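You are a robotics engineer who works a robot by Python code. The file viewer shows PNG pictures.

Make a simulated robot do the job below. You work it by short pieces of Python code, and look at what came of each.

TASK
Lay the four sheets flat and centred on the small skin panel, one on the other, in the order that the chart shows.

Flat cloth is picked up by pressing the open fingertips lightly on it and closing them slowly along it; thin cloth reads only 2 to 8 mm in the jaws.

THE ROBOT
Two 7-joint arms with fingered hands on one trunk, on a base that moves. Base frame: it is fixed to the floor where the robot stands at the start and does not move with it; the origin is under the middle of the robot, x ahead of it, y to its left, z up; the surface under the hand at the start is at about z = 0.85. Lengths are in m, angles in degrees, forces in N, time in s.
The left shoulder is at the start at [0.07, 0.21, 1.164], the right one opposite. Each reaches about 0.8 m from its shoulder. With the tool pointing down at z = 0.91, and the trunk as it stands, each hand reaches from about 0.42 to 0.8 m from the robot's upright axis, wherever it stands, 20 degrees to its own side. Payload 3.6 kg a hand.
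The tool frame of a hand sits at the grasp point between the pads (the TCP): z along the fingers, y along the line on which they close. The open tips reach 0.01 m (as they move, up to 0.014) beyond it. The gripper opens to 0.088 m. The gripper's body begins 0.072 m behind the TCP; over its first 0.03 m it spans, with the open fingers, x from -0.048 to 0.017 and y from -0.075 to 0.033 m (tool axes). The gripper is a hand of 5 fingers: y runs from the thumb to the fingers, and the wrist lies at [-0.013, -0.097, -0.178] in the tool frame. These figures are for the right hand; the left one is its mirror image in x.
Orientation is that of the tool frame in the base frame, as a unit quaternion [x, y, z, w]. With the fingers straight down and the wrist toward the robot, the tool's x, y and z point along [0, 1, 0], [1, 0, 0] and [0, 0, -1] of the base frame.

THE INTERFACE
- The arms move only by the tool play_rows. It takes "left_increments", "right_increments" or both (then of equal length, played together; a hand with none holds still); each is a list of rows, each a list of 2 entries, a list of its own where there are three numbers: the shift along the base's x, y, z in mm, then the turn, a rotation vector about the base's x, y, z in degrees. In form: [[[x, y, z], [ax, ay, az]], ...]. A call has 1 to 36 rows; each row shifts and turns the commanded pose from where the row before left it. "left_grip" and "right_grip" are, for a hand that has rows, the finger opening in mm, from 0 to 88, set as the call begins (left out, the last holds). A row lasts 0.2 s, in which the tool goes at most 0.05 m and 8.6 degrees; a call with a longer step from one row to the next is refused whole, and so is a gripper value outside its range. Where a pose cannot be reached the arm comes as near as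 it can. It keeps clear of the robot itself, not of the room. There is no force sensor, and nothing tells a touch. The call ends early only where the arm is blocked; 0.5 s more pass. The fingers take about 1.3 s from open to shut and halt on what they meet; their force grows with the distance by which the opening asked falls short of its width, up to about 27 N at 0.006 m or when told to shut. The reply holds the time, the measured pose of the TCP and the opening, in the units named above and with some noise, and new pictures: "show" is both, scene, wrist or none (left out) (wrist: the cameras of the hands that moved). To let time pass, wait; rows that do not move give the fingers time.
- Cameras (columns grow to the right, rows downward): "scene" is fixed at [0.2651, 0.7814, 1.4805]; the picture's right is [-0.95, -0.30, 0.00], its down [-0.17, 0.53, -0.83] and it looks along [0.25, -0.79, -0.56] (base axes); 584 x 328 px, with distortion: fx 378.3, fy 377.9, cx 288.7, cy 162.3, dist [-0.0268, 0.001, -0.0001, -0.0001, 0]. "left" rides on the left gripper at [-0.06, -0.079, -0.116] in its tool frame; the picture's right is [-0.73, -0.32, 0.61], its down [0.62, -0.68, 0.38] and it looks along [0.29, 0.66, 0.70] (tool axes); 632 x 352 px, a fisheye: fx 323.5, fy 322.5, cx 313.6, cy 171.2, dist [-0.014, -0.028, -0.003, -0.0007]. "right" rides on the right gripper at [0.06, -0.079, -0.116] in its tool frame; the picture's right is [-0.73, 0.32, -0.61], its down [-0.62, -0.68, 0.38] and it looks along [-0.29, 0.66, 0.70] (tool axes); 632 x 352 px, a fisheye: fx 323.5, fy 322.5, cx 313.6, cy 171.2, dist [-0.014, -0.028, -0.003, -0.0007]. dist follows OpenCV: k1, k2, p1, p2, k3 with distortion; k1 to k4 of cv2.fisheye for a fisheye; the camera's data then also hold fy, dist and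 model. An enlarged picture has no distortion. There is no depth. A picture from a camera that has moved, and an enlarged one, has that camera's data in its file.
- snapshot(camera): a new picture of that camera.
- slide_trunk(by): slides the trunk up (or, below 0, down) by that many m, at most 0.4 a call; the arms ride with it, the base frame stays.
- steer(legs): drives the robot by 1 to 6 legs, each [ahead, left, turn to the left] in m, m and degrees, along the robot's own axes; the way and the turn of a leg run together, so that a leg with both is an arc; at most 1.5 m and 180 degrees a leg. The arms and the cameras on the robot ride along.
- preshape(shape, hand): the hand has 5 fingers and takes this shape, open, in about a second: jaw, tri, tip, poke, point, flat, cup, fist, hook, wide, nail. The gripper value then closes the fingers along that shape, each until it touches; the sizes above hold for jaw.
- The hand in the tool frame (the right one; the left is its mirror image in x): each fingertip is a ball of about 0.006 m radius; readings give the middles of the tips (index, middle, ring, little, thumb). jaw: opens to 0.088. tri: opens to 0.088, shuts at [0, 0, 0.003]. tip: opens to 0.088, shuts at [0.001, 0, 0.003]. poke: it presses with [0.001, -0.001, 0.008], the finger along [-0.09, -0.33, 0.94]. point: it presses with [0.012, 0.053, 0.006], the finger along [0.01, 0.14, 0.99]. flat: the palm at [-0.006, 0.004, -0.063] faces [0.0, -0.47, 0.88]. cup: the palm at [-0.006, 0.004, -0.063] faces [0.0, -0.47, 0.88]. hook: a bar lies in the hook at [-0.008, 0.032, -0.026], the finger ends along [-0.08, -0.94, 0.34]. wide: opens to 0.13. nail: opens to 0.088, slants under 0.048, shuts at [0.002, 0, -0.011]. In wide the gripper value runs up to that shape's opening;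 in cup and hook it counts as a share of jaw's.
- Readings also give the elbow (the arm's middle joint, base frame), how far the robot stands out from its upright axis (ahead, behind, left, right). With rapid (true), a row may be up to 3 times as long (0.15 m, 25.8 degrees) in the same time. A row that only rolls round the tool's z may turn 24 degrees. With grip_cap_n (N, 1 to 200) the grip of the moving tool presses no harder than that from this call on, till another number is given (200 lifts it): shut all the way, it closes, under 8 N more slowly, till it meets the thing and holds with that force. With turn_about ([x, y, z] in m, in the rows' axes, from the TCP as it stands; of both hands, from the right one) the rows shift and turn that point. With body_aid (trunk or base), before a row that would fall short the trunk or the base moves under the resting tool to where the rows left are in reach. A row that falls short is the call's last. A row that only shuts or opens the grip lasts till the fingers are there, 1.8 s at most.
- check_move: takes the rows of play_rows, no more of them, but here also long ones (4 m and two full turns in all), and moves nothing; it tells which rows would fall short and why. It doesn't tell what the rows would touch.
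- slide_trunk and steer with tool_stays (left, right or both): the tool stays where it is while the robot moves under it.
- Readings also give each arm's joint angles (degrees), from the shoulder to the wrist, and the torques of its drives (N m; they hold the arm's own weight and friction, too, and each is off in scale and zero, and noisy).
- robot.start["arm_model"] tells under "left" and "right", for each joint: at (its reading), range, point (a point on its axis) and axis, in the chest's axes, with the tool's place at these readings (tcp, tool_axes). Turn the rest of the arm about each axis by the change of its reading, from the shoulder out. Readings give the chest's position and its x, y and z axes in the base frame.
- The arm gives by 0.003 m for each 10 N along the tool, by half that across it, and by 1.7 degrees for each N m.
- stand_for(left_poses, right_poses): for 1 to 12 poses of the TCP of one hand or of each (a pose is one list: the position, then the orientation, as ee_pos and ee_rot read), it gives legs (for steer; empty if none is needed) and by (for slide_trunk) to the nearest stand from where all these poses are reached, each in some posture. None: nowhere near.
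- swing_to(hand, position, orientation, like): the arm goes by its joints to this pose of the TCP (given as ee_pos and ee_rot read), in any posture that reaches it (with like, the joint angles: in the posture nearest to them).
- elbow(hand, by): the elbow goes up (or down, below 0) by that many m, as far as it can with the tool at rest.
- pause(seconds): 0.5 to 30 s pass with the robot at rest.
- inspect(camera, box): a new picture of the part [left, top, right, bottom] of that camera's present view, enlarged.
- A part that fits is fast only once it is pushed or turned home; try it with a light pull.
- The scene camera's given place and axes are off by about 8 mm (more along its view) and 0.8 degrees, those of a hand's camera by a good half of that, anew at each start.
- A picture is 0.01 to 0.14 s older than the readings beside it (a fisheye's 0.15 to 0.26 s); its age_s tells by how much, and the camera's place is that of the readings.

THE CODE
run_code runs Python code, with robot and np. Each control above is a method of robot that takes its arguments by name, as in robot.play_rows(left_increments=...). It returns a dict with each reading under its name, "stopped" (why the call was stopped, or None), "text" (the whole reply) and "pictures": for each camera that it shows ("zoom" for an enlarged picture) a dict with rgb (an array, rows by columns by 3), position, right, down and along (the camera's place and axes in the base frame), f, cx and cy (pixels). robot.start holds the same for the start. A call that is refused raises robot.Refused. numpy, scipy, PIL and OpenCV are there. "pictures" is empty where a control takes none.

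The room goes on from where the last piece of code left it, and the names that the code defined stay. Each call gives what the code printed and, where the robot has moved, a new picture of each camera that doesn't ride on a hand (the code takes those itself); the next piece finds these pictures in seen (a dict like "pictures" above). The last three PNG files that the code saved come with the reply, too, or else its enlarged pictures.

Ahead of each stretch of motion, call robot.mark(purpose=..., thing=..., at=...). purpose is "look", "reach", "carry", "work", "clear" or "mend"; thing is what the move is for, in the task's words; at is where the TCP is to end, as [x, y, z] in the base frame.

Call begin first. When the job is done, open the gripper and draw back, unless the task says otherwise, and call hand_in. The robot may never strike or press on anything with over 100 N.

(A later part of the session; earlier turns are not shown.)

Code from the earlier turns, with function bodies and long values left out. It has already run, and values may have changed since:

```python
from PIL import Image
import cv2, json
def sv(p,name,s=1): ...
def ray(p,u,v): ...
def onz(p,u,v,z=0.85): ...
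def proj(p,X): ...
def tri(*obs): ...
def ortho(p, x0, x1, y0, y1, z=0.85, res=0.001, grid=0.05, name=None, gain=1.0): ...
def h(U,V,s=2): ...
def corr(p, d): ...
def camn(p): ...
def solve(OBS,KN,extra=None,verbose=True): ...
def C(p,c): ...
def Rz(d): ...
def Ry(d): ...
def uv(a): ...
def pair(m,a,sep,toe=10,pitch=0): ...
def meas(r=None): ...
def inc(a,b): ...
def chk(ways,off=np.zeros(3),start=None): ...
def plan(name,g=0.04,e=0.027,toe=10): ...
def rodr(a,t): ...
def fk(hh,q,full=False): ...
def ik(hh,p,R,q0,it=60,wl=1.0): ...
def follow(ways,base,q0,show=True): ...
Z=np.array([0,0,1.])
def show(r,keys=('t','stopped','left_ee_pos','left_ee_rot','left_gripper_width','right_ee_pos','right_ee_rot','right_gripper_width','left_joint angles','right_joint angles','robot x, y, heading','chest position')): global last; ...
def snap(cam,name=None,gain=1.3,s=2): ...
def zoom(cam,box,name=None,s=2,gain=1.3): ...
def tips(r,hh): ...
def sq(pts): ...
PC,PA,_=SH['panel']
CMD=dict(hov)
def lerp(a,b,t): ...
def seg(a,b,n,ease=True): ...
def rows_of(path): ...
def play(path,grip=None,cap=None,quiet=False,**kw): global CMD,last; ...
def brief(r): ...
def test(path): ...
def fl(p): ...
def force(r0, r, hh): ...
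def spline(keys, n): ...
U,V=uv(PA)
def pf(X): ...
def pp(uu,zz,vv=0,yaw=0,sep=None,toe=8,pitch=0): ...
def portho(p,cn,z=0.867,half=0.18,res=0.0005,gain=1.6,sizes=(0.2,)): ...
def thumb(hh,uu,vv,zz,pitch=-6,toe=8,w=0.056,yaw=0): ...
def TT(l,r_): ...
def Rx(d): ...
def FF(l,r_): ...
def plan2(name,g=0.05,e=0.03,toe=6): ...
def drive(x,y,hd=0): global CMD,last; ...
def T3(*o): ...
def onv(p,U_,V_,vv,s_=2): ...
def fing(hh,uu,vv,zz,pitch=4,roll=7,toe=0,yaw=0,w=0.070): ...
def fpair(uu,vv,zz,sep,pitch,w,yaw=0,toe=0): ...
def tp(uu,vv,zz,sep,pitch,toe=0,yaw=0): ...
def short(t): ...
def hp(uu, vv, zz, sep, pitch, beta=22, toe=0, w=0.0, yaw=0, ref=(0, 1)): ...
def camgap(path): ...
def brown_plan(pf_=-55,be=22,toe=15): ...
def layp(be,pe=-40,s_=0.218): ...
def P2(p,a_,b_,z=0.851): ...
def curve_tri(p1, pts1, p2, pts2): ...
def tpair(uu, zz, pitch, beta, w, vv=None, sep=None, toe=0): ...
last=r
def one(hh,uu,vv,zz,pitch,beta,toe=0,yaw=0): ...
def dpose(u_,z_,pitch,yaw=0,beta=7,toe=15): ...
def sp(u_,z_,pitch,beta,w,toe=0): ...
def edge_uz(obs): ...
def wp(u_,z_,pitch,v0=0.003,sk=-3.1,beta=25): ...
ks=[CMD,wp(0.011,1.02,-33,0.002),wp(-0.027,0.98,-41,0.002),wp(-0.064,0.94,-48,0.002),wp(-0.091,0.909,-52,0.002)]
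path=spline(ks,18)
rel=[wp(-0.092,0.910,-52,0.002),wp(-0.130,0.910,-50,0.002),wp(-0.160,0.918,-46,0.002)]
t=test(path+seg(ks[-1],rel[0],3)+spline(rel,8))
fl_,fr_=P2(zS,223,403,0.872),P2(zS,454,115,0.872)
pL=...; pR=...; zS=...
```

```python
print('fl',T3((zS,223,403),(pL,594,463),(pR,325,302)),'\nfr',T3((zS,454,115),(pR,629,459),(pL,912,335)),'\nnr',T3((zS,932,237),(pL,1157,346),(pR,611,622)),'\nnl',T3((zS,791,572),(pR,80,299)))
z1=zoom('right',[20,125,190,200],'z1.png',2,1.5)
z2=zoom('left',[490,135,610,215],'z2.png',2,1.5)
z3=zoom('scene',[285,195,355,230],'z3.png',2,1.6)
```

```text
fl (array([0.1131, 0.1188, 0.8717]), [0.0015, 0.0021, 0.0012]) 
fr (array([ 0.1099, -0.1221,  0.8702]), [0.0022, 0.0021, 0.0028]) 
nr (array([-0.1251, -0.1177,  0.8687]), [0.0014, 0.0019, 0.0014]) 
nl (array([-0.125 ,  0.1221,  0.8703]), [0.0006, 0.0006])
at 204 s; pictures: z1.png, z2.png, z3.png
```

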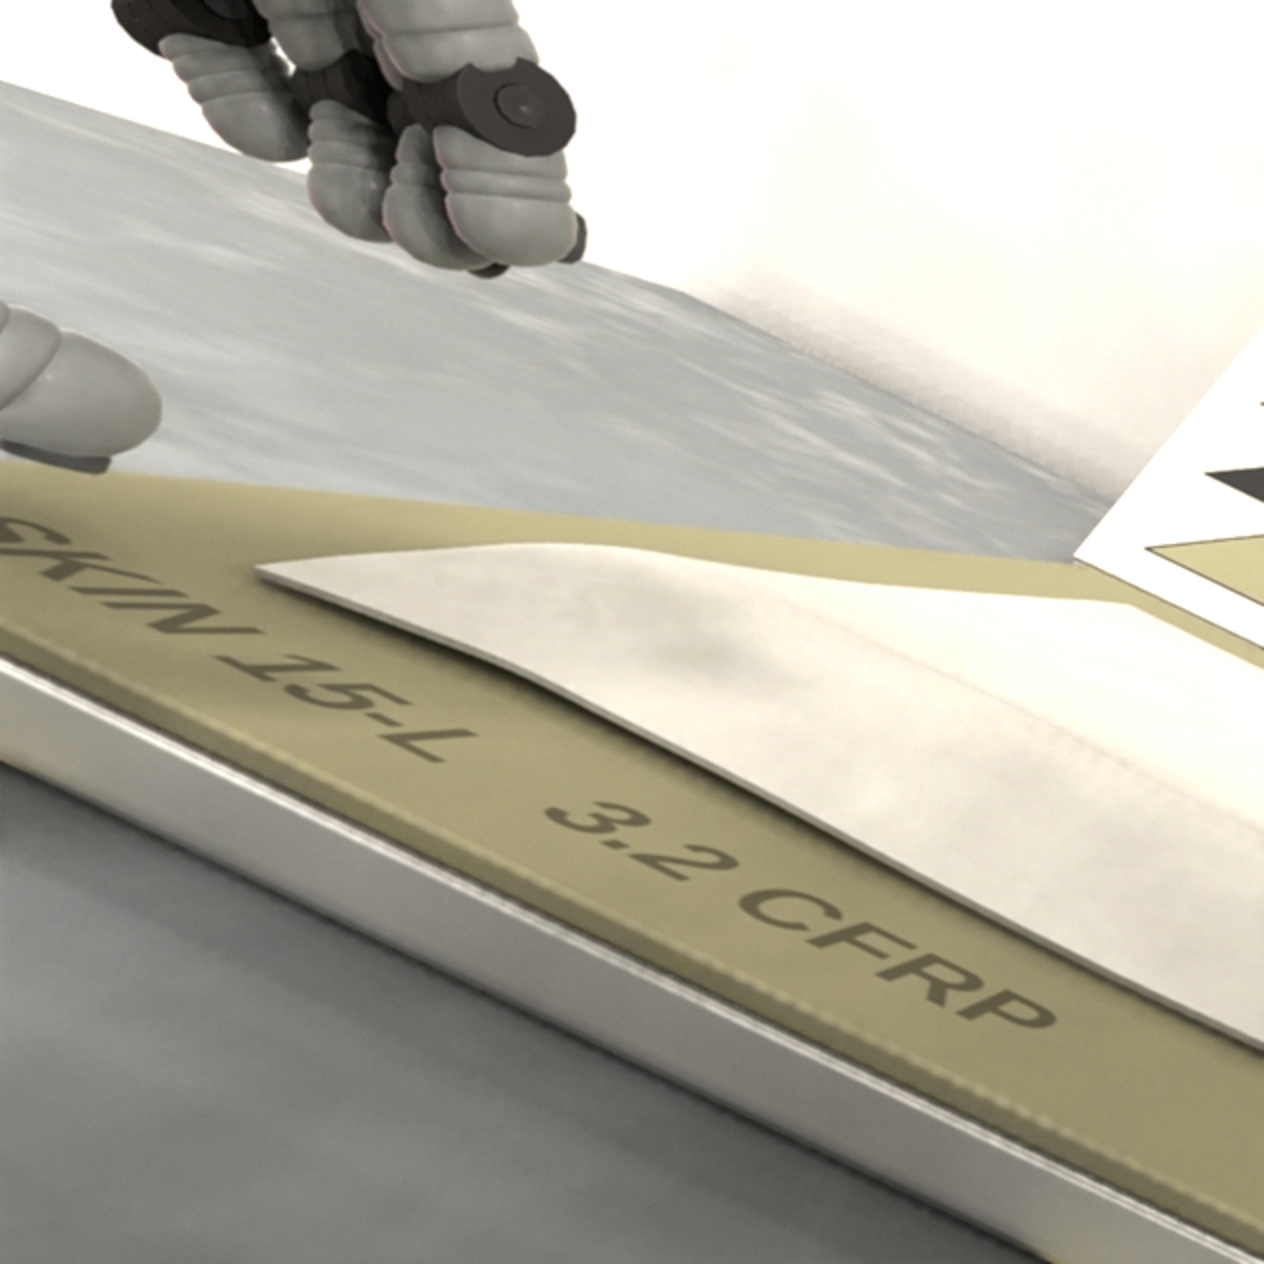

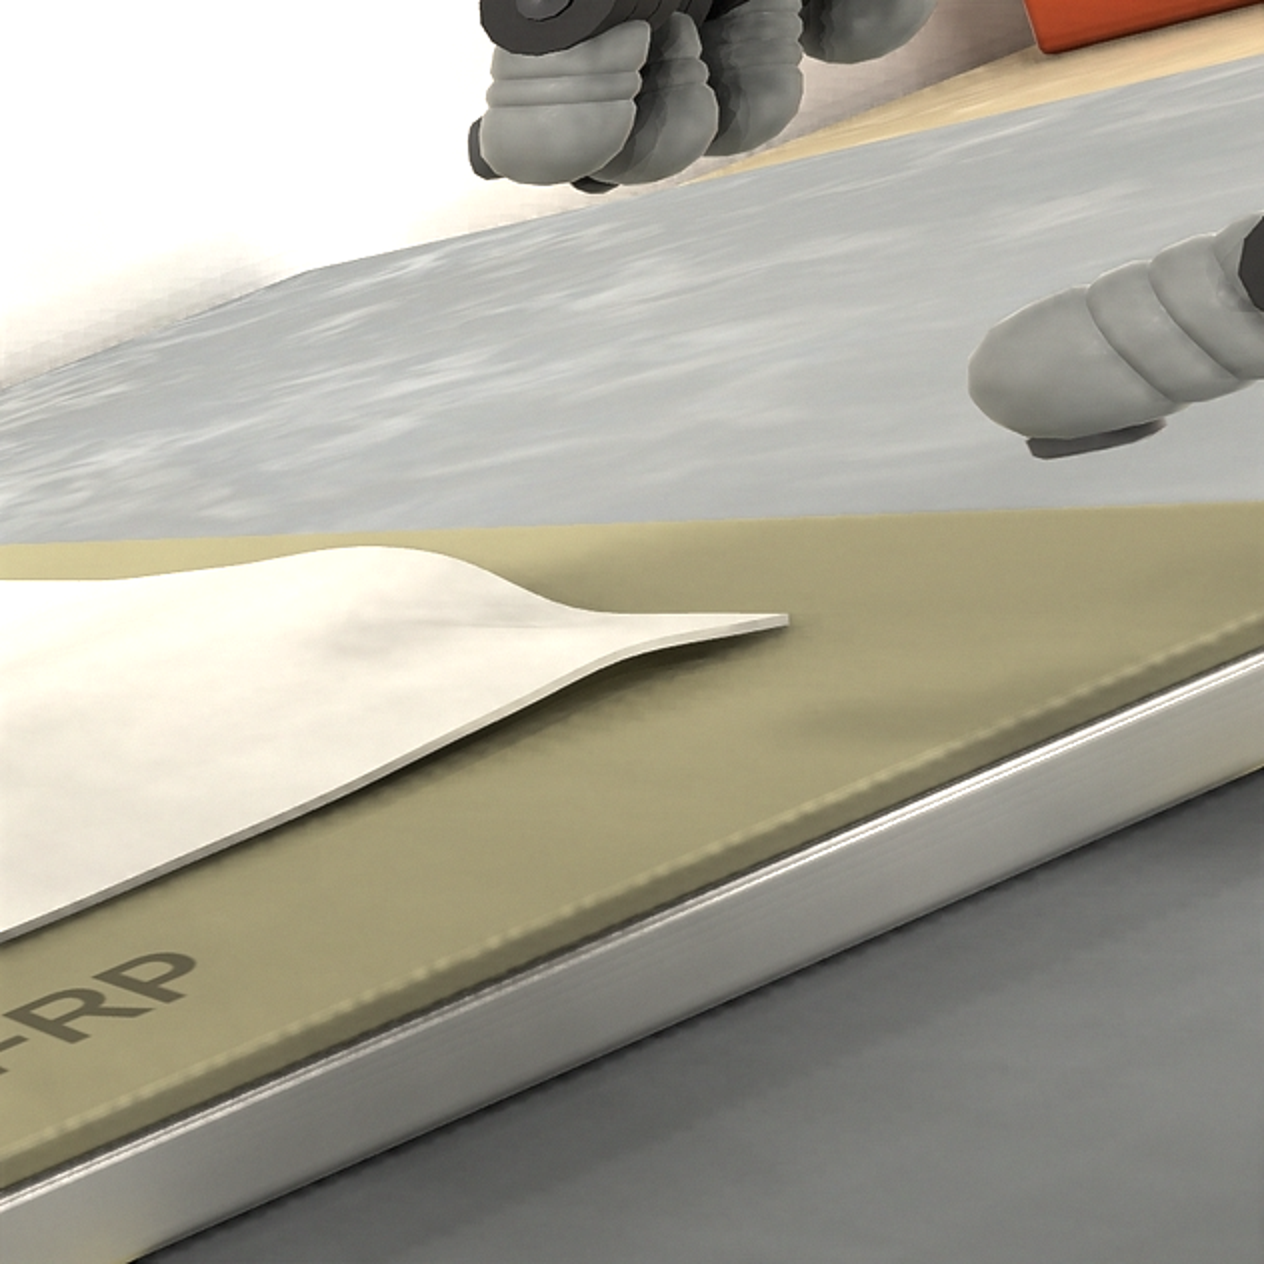

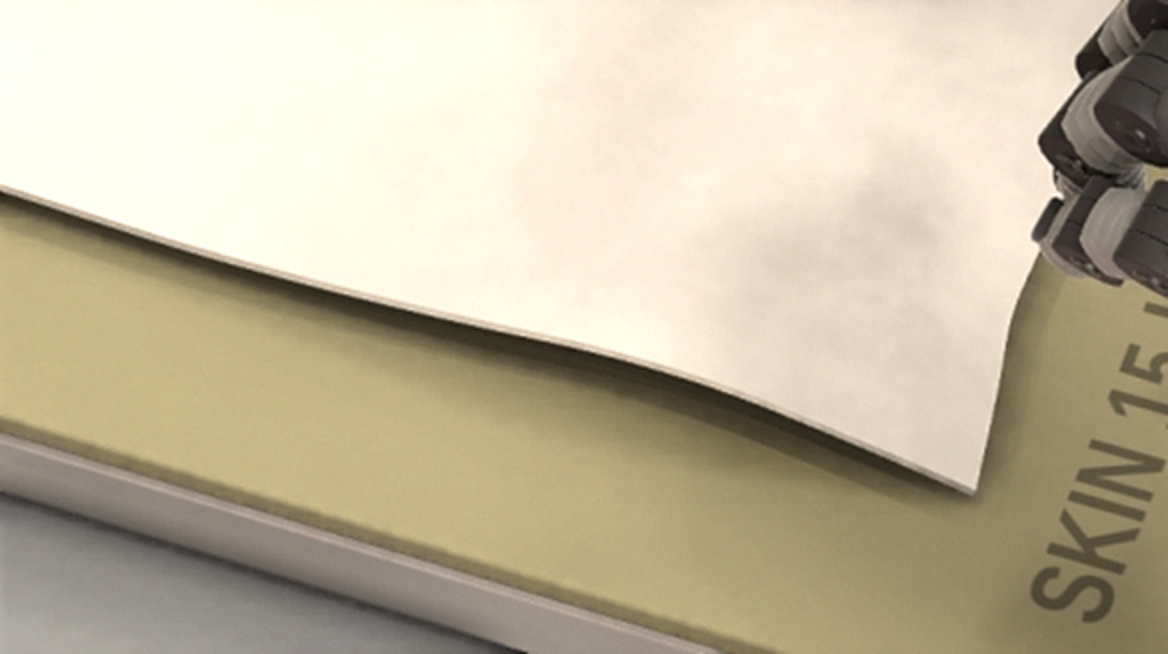

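```python
print('left edge',[onv(z1,a,b,0.121).tolist() for a,b in [(256,566),(400,552),(480,546),(560,542),(640,549),(750,567),(860,582),(1000,595),(1130,604)]])
print('left edge scene',[onv(z3,a,b,0.121).tolist() for a,b in [(975,488),(800,414),(680,372),(580,343),(400,303),(200,246),(0,186)]])
print('right edge',[onv(z2,a,b,-0.119).tolist() for a,b in [(789,614),(620,613),(560,603),(480,568),(420,549),(370,546),(300,555),(200,571),(100,579),(0,579)]])
print('right edge scene',[onv(zS,a,b,-0.119).tolist() for a,b in [(932,237),(885,226),(850,203),(820,189),(780,184),(700,169),(600,141),(520,123),(454,115)]])
```

```text
left edge [[-0.1274, 0.121, 0.8702], [-0.1097, 0.121, 0.8737], [-0.0981, 0.121, 0.8756], [-0.0849, 0.121, 0.8773], [-0.0691, 0.121, 0.8771], [-0.0423, 0.121, 0.8748], [-0.0092, 0.121, 0.8726], [0.0456, 0.121, 0.8709], [0.1173, 0.121, 0.8697]]
left edge scene [[-0.1248, 0.121, 0.8691], [-0.099, 0.121, 0.8733], [-0.0813, 0.121, 0.8746], [-0.0664, 0.121, 0.8746], [-0.0394, 0.121, 0.8723], [-0.0087, 0.121, 0.8721], [0.0227, 0.121, 0.8725]]
right edge [[-0.1277, -0.119, 0.8682], [-0.1081, -0.119, 0.8678], [-0.1006, -0.119, 0.8692], [-0.0909, -0.119, 0.8747], [-0.0826, -0.119, 0.8779], [-0.0746, -0.119, 0.8786], [-0.0614, -0.119, 0.8773], [-0.0398, -0.119, 0.8745], [-0.0151, -0.119, 0.873], [0.0135, -0.119, 0.873]]
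right edge scene [[-0.124, -0.119, 0.8665], [-0.1023, -0.119, 0.8663], [-0.085, -0.119, 0.8741], [-0.0705, -0.119, 0.8778], [-0.0518, -0.119, 0.8753], [-0.0136, -0.119, 0.873], [0.0359, -0.119, 0.8752], [0.0762, -0.119, 0.8745], [0.1101, -0.119, 0.87]]
at 204 s; pictures: none, as the robot has not moved
```

```python
def avgzoom(cam,box,n=4):
    ps=[zoom(cam,box) for i in range(n)]; p=dict(ps[0]); p['rgb']=np.mean([q['rgb'].astype(np.float32) for q in ps],0); return p
aS=avgzoom('scene',[255,145,375,225]); aL=avgzoom('left',[330,150,580,290]); aR=avgzoom('right',[40,130,300,290])
from scipy.ndimage import gaussian_filter as gf, uniform_filter as uf
def og(p,cn,z,half=0.13,res=0.001):
    p=C(p,cn); n=int(2*half/res); t=half-(np.arange(n))*res
    UU,VV=np.meshgrid(t,t,indexing='ij'); X=PC+UU.reshape(-1,1)*U+VV.reshape(-1,1)*V+Z*z
    w=proj(p,X).astype(np.float32); g=np.log(p['rgb'].mean(2)+1).astype(np.float32)
    return cv2.remap(g,w[:,0].reshape(n,n),w[:,1].reshape(n,n),cv2.INTER_LINEAR)
ims=[]
for p,cn in((aS,'S'),(aL,'L'),(aR,'R')):
    g=og(p,cn,0.874); hpf=gf(g,1.2)-gf(g,10); ims.append(np.clip(128+hpf*5000,0,255))
Image.fromarray(np.hstack(ims).astype(np.uint8)).resize((1560,520),Image.BICUBIC).save('st.png')
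```

```text
at 204 s; pictures: st.png
```

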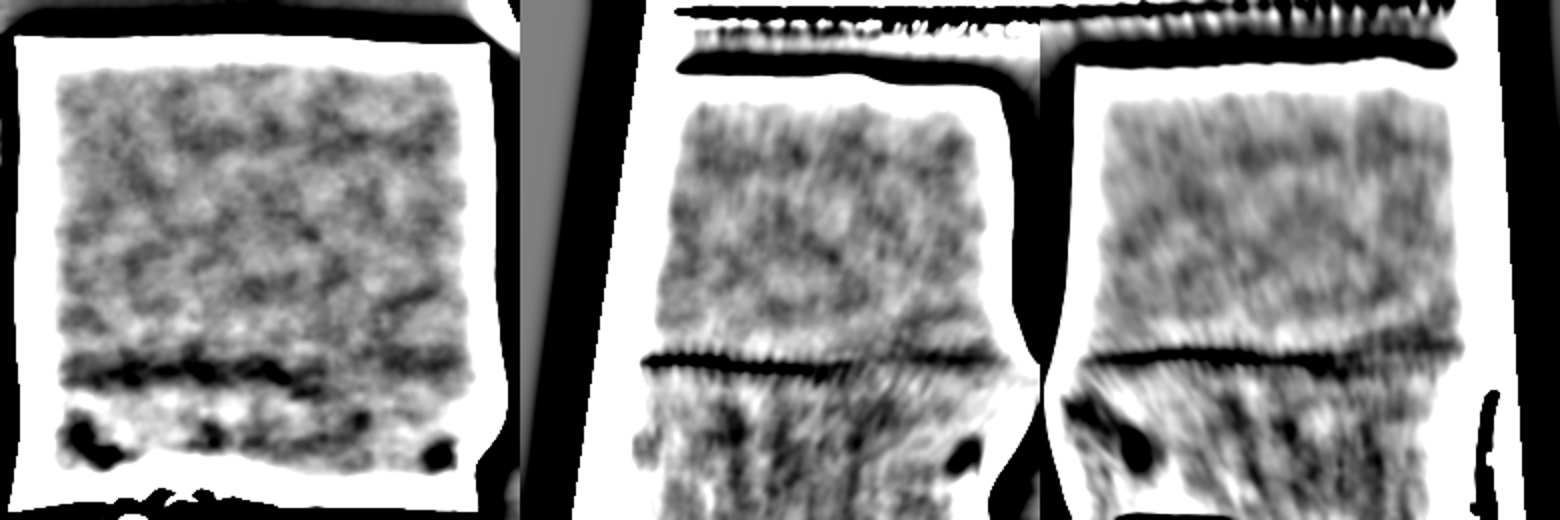

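```python
robot.mark(purpose='clear',thing='the stack on the skin panel',at=fl(CMD['right'][0]-np.array([0.17,0,0])))
x0,y0,h0=last['robot x, y, heading']
r=drive(x0-0.17,y0)
zS=zoom('scene',[215,125,395,245],'zs.png',2,1.3)
Image.fromarray(portho(zS,'S',0.872,gain=1.2,sizes=(0.24,))).save('o.png')
pL=snap('left','l.png',1.3)
```

```text
205.9 None [-0.3007, 0.1342, -1.1] [0.1187, 0.1109, 0.9159] [0.0985, -0.0739, 0.9226]
at 206 s; pictures: scene, zs.png, o.png, l.png
```

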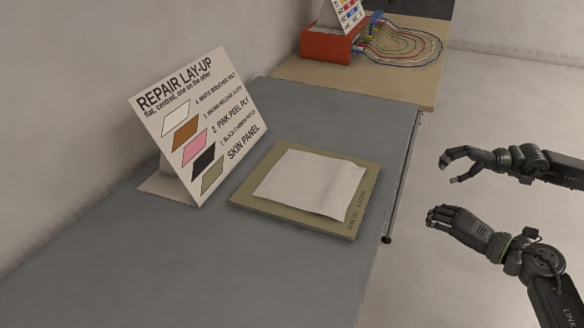

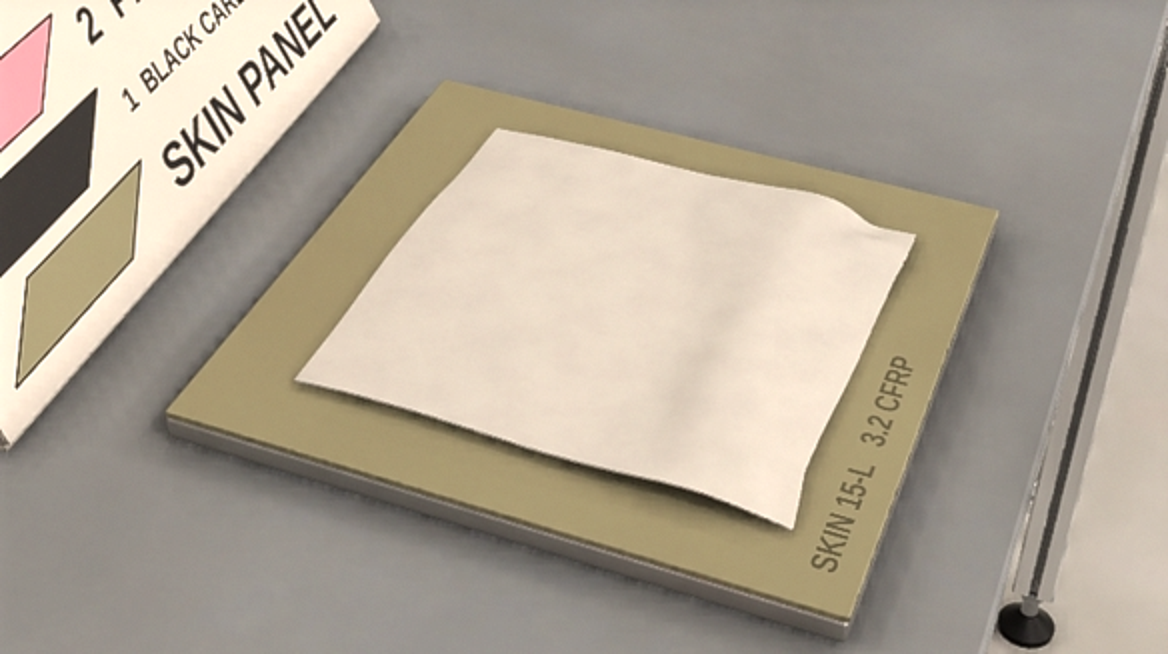

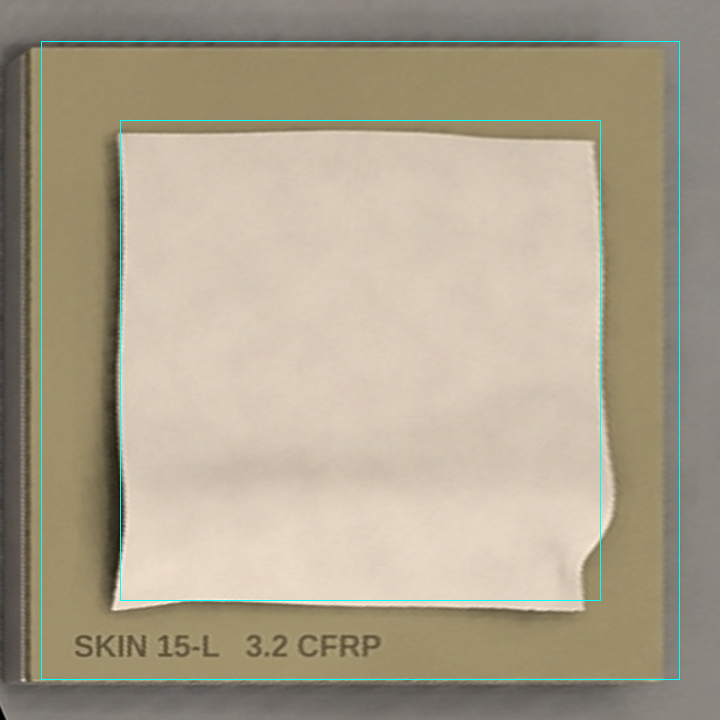

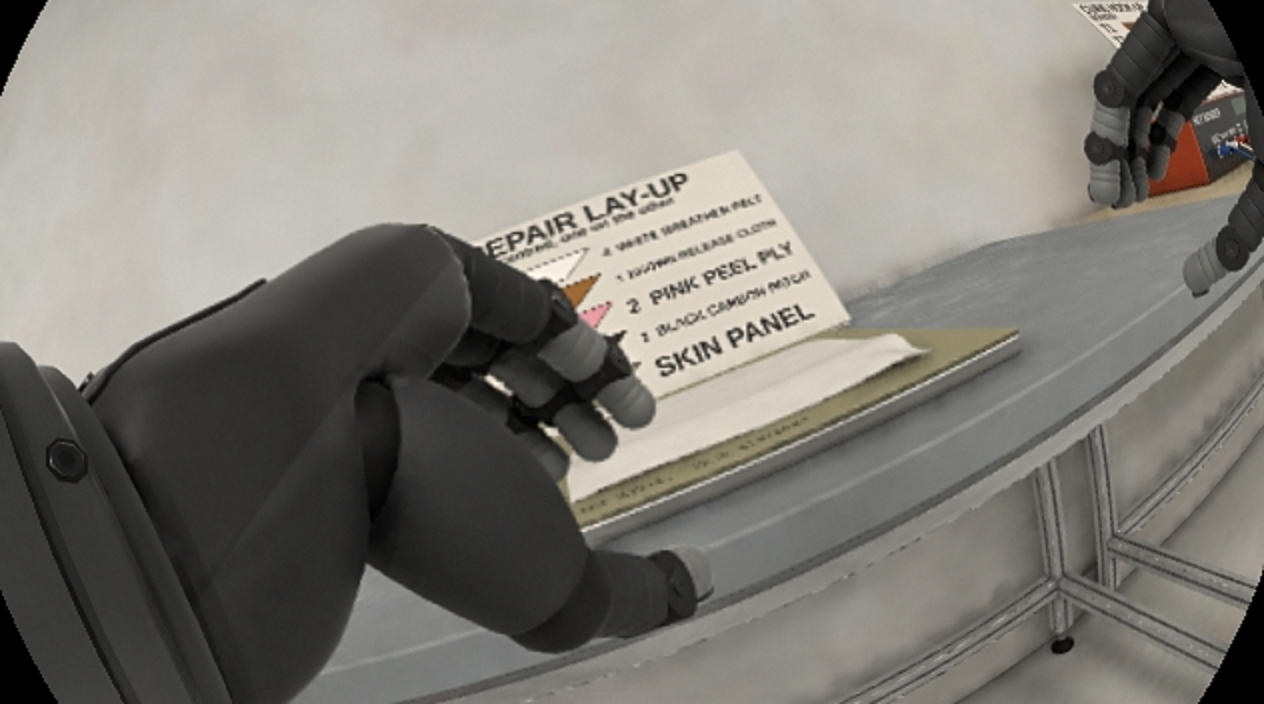

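Request:
hand_in()

```text
Handed in.
```

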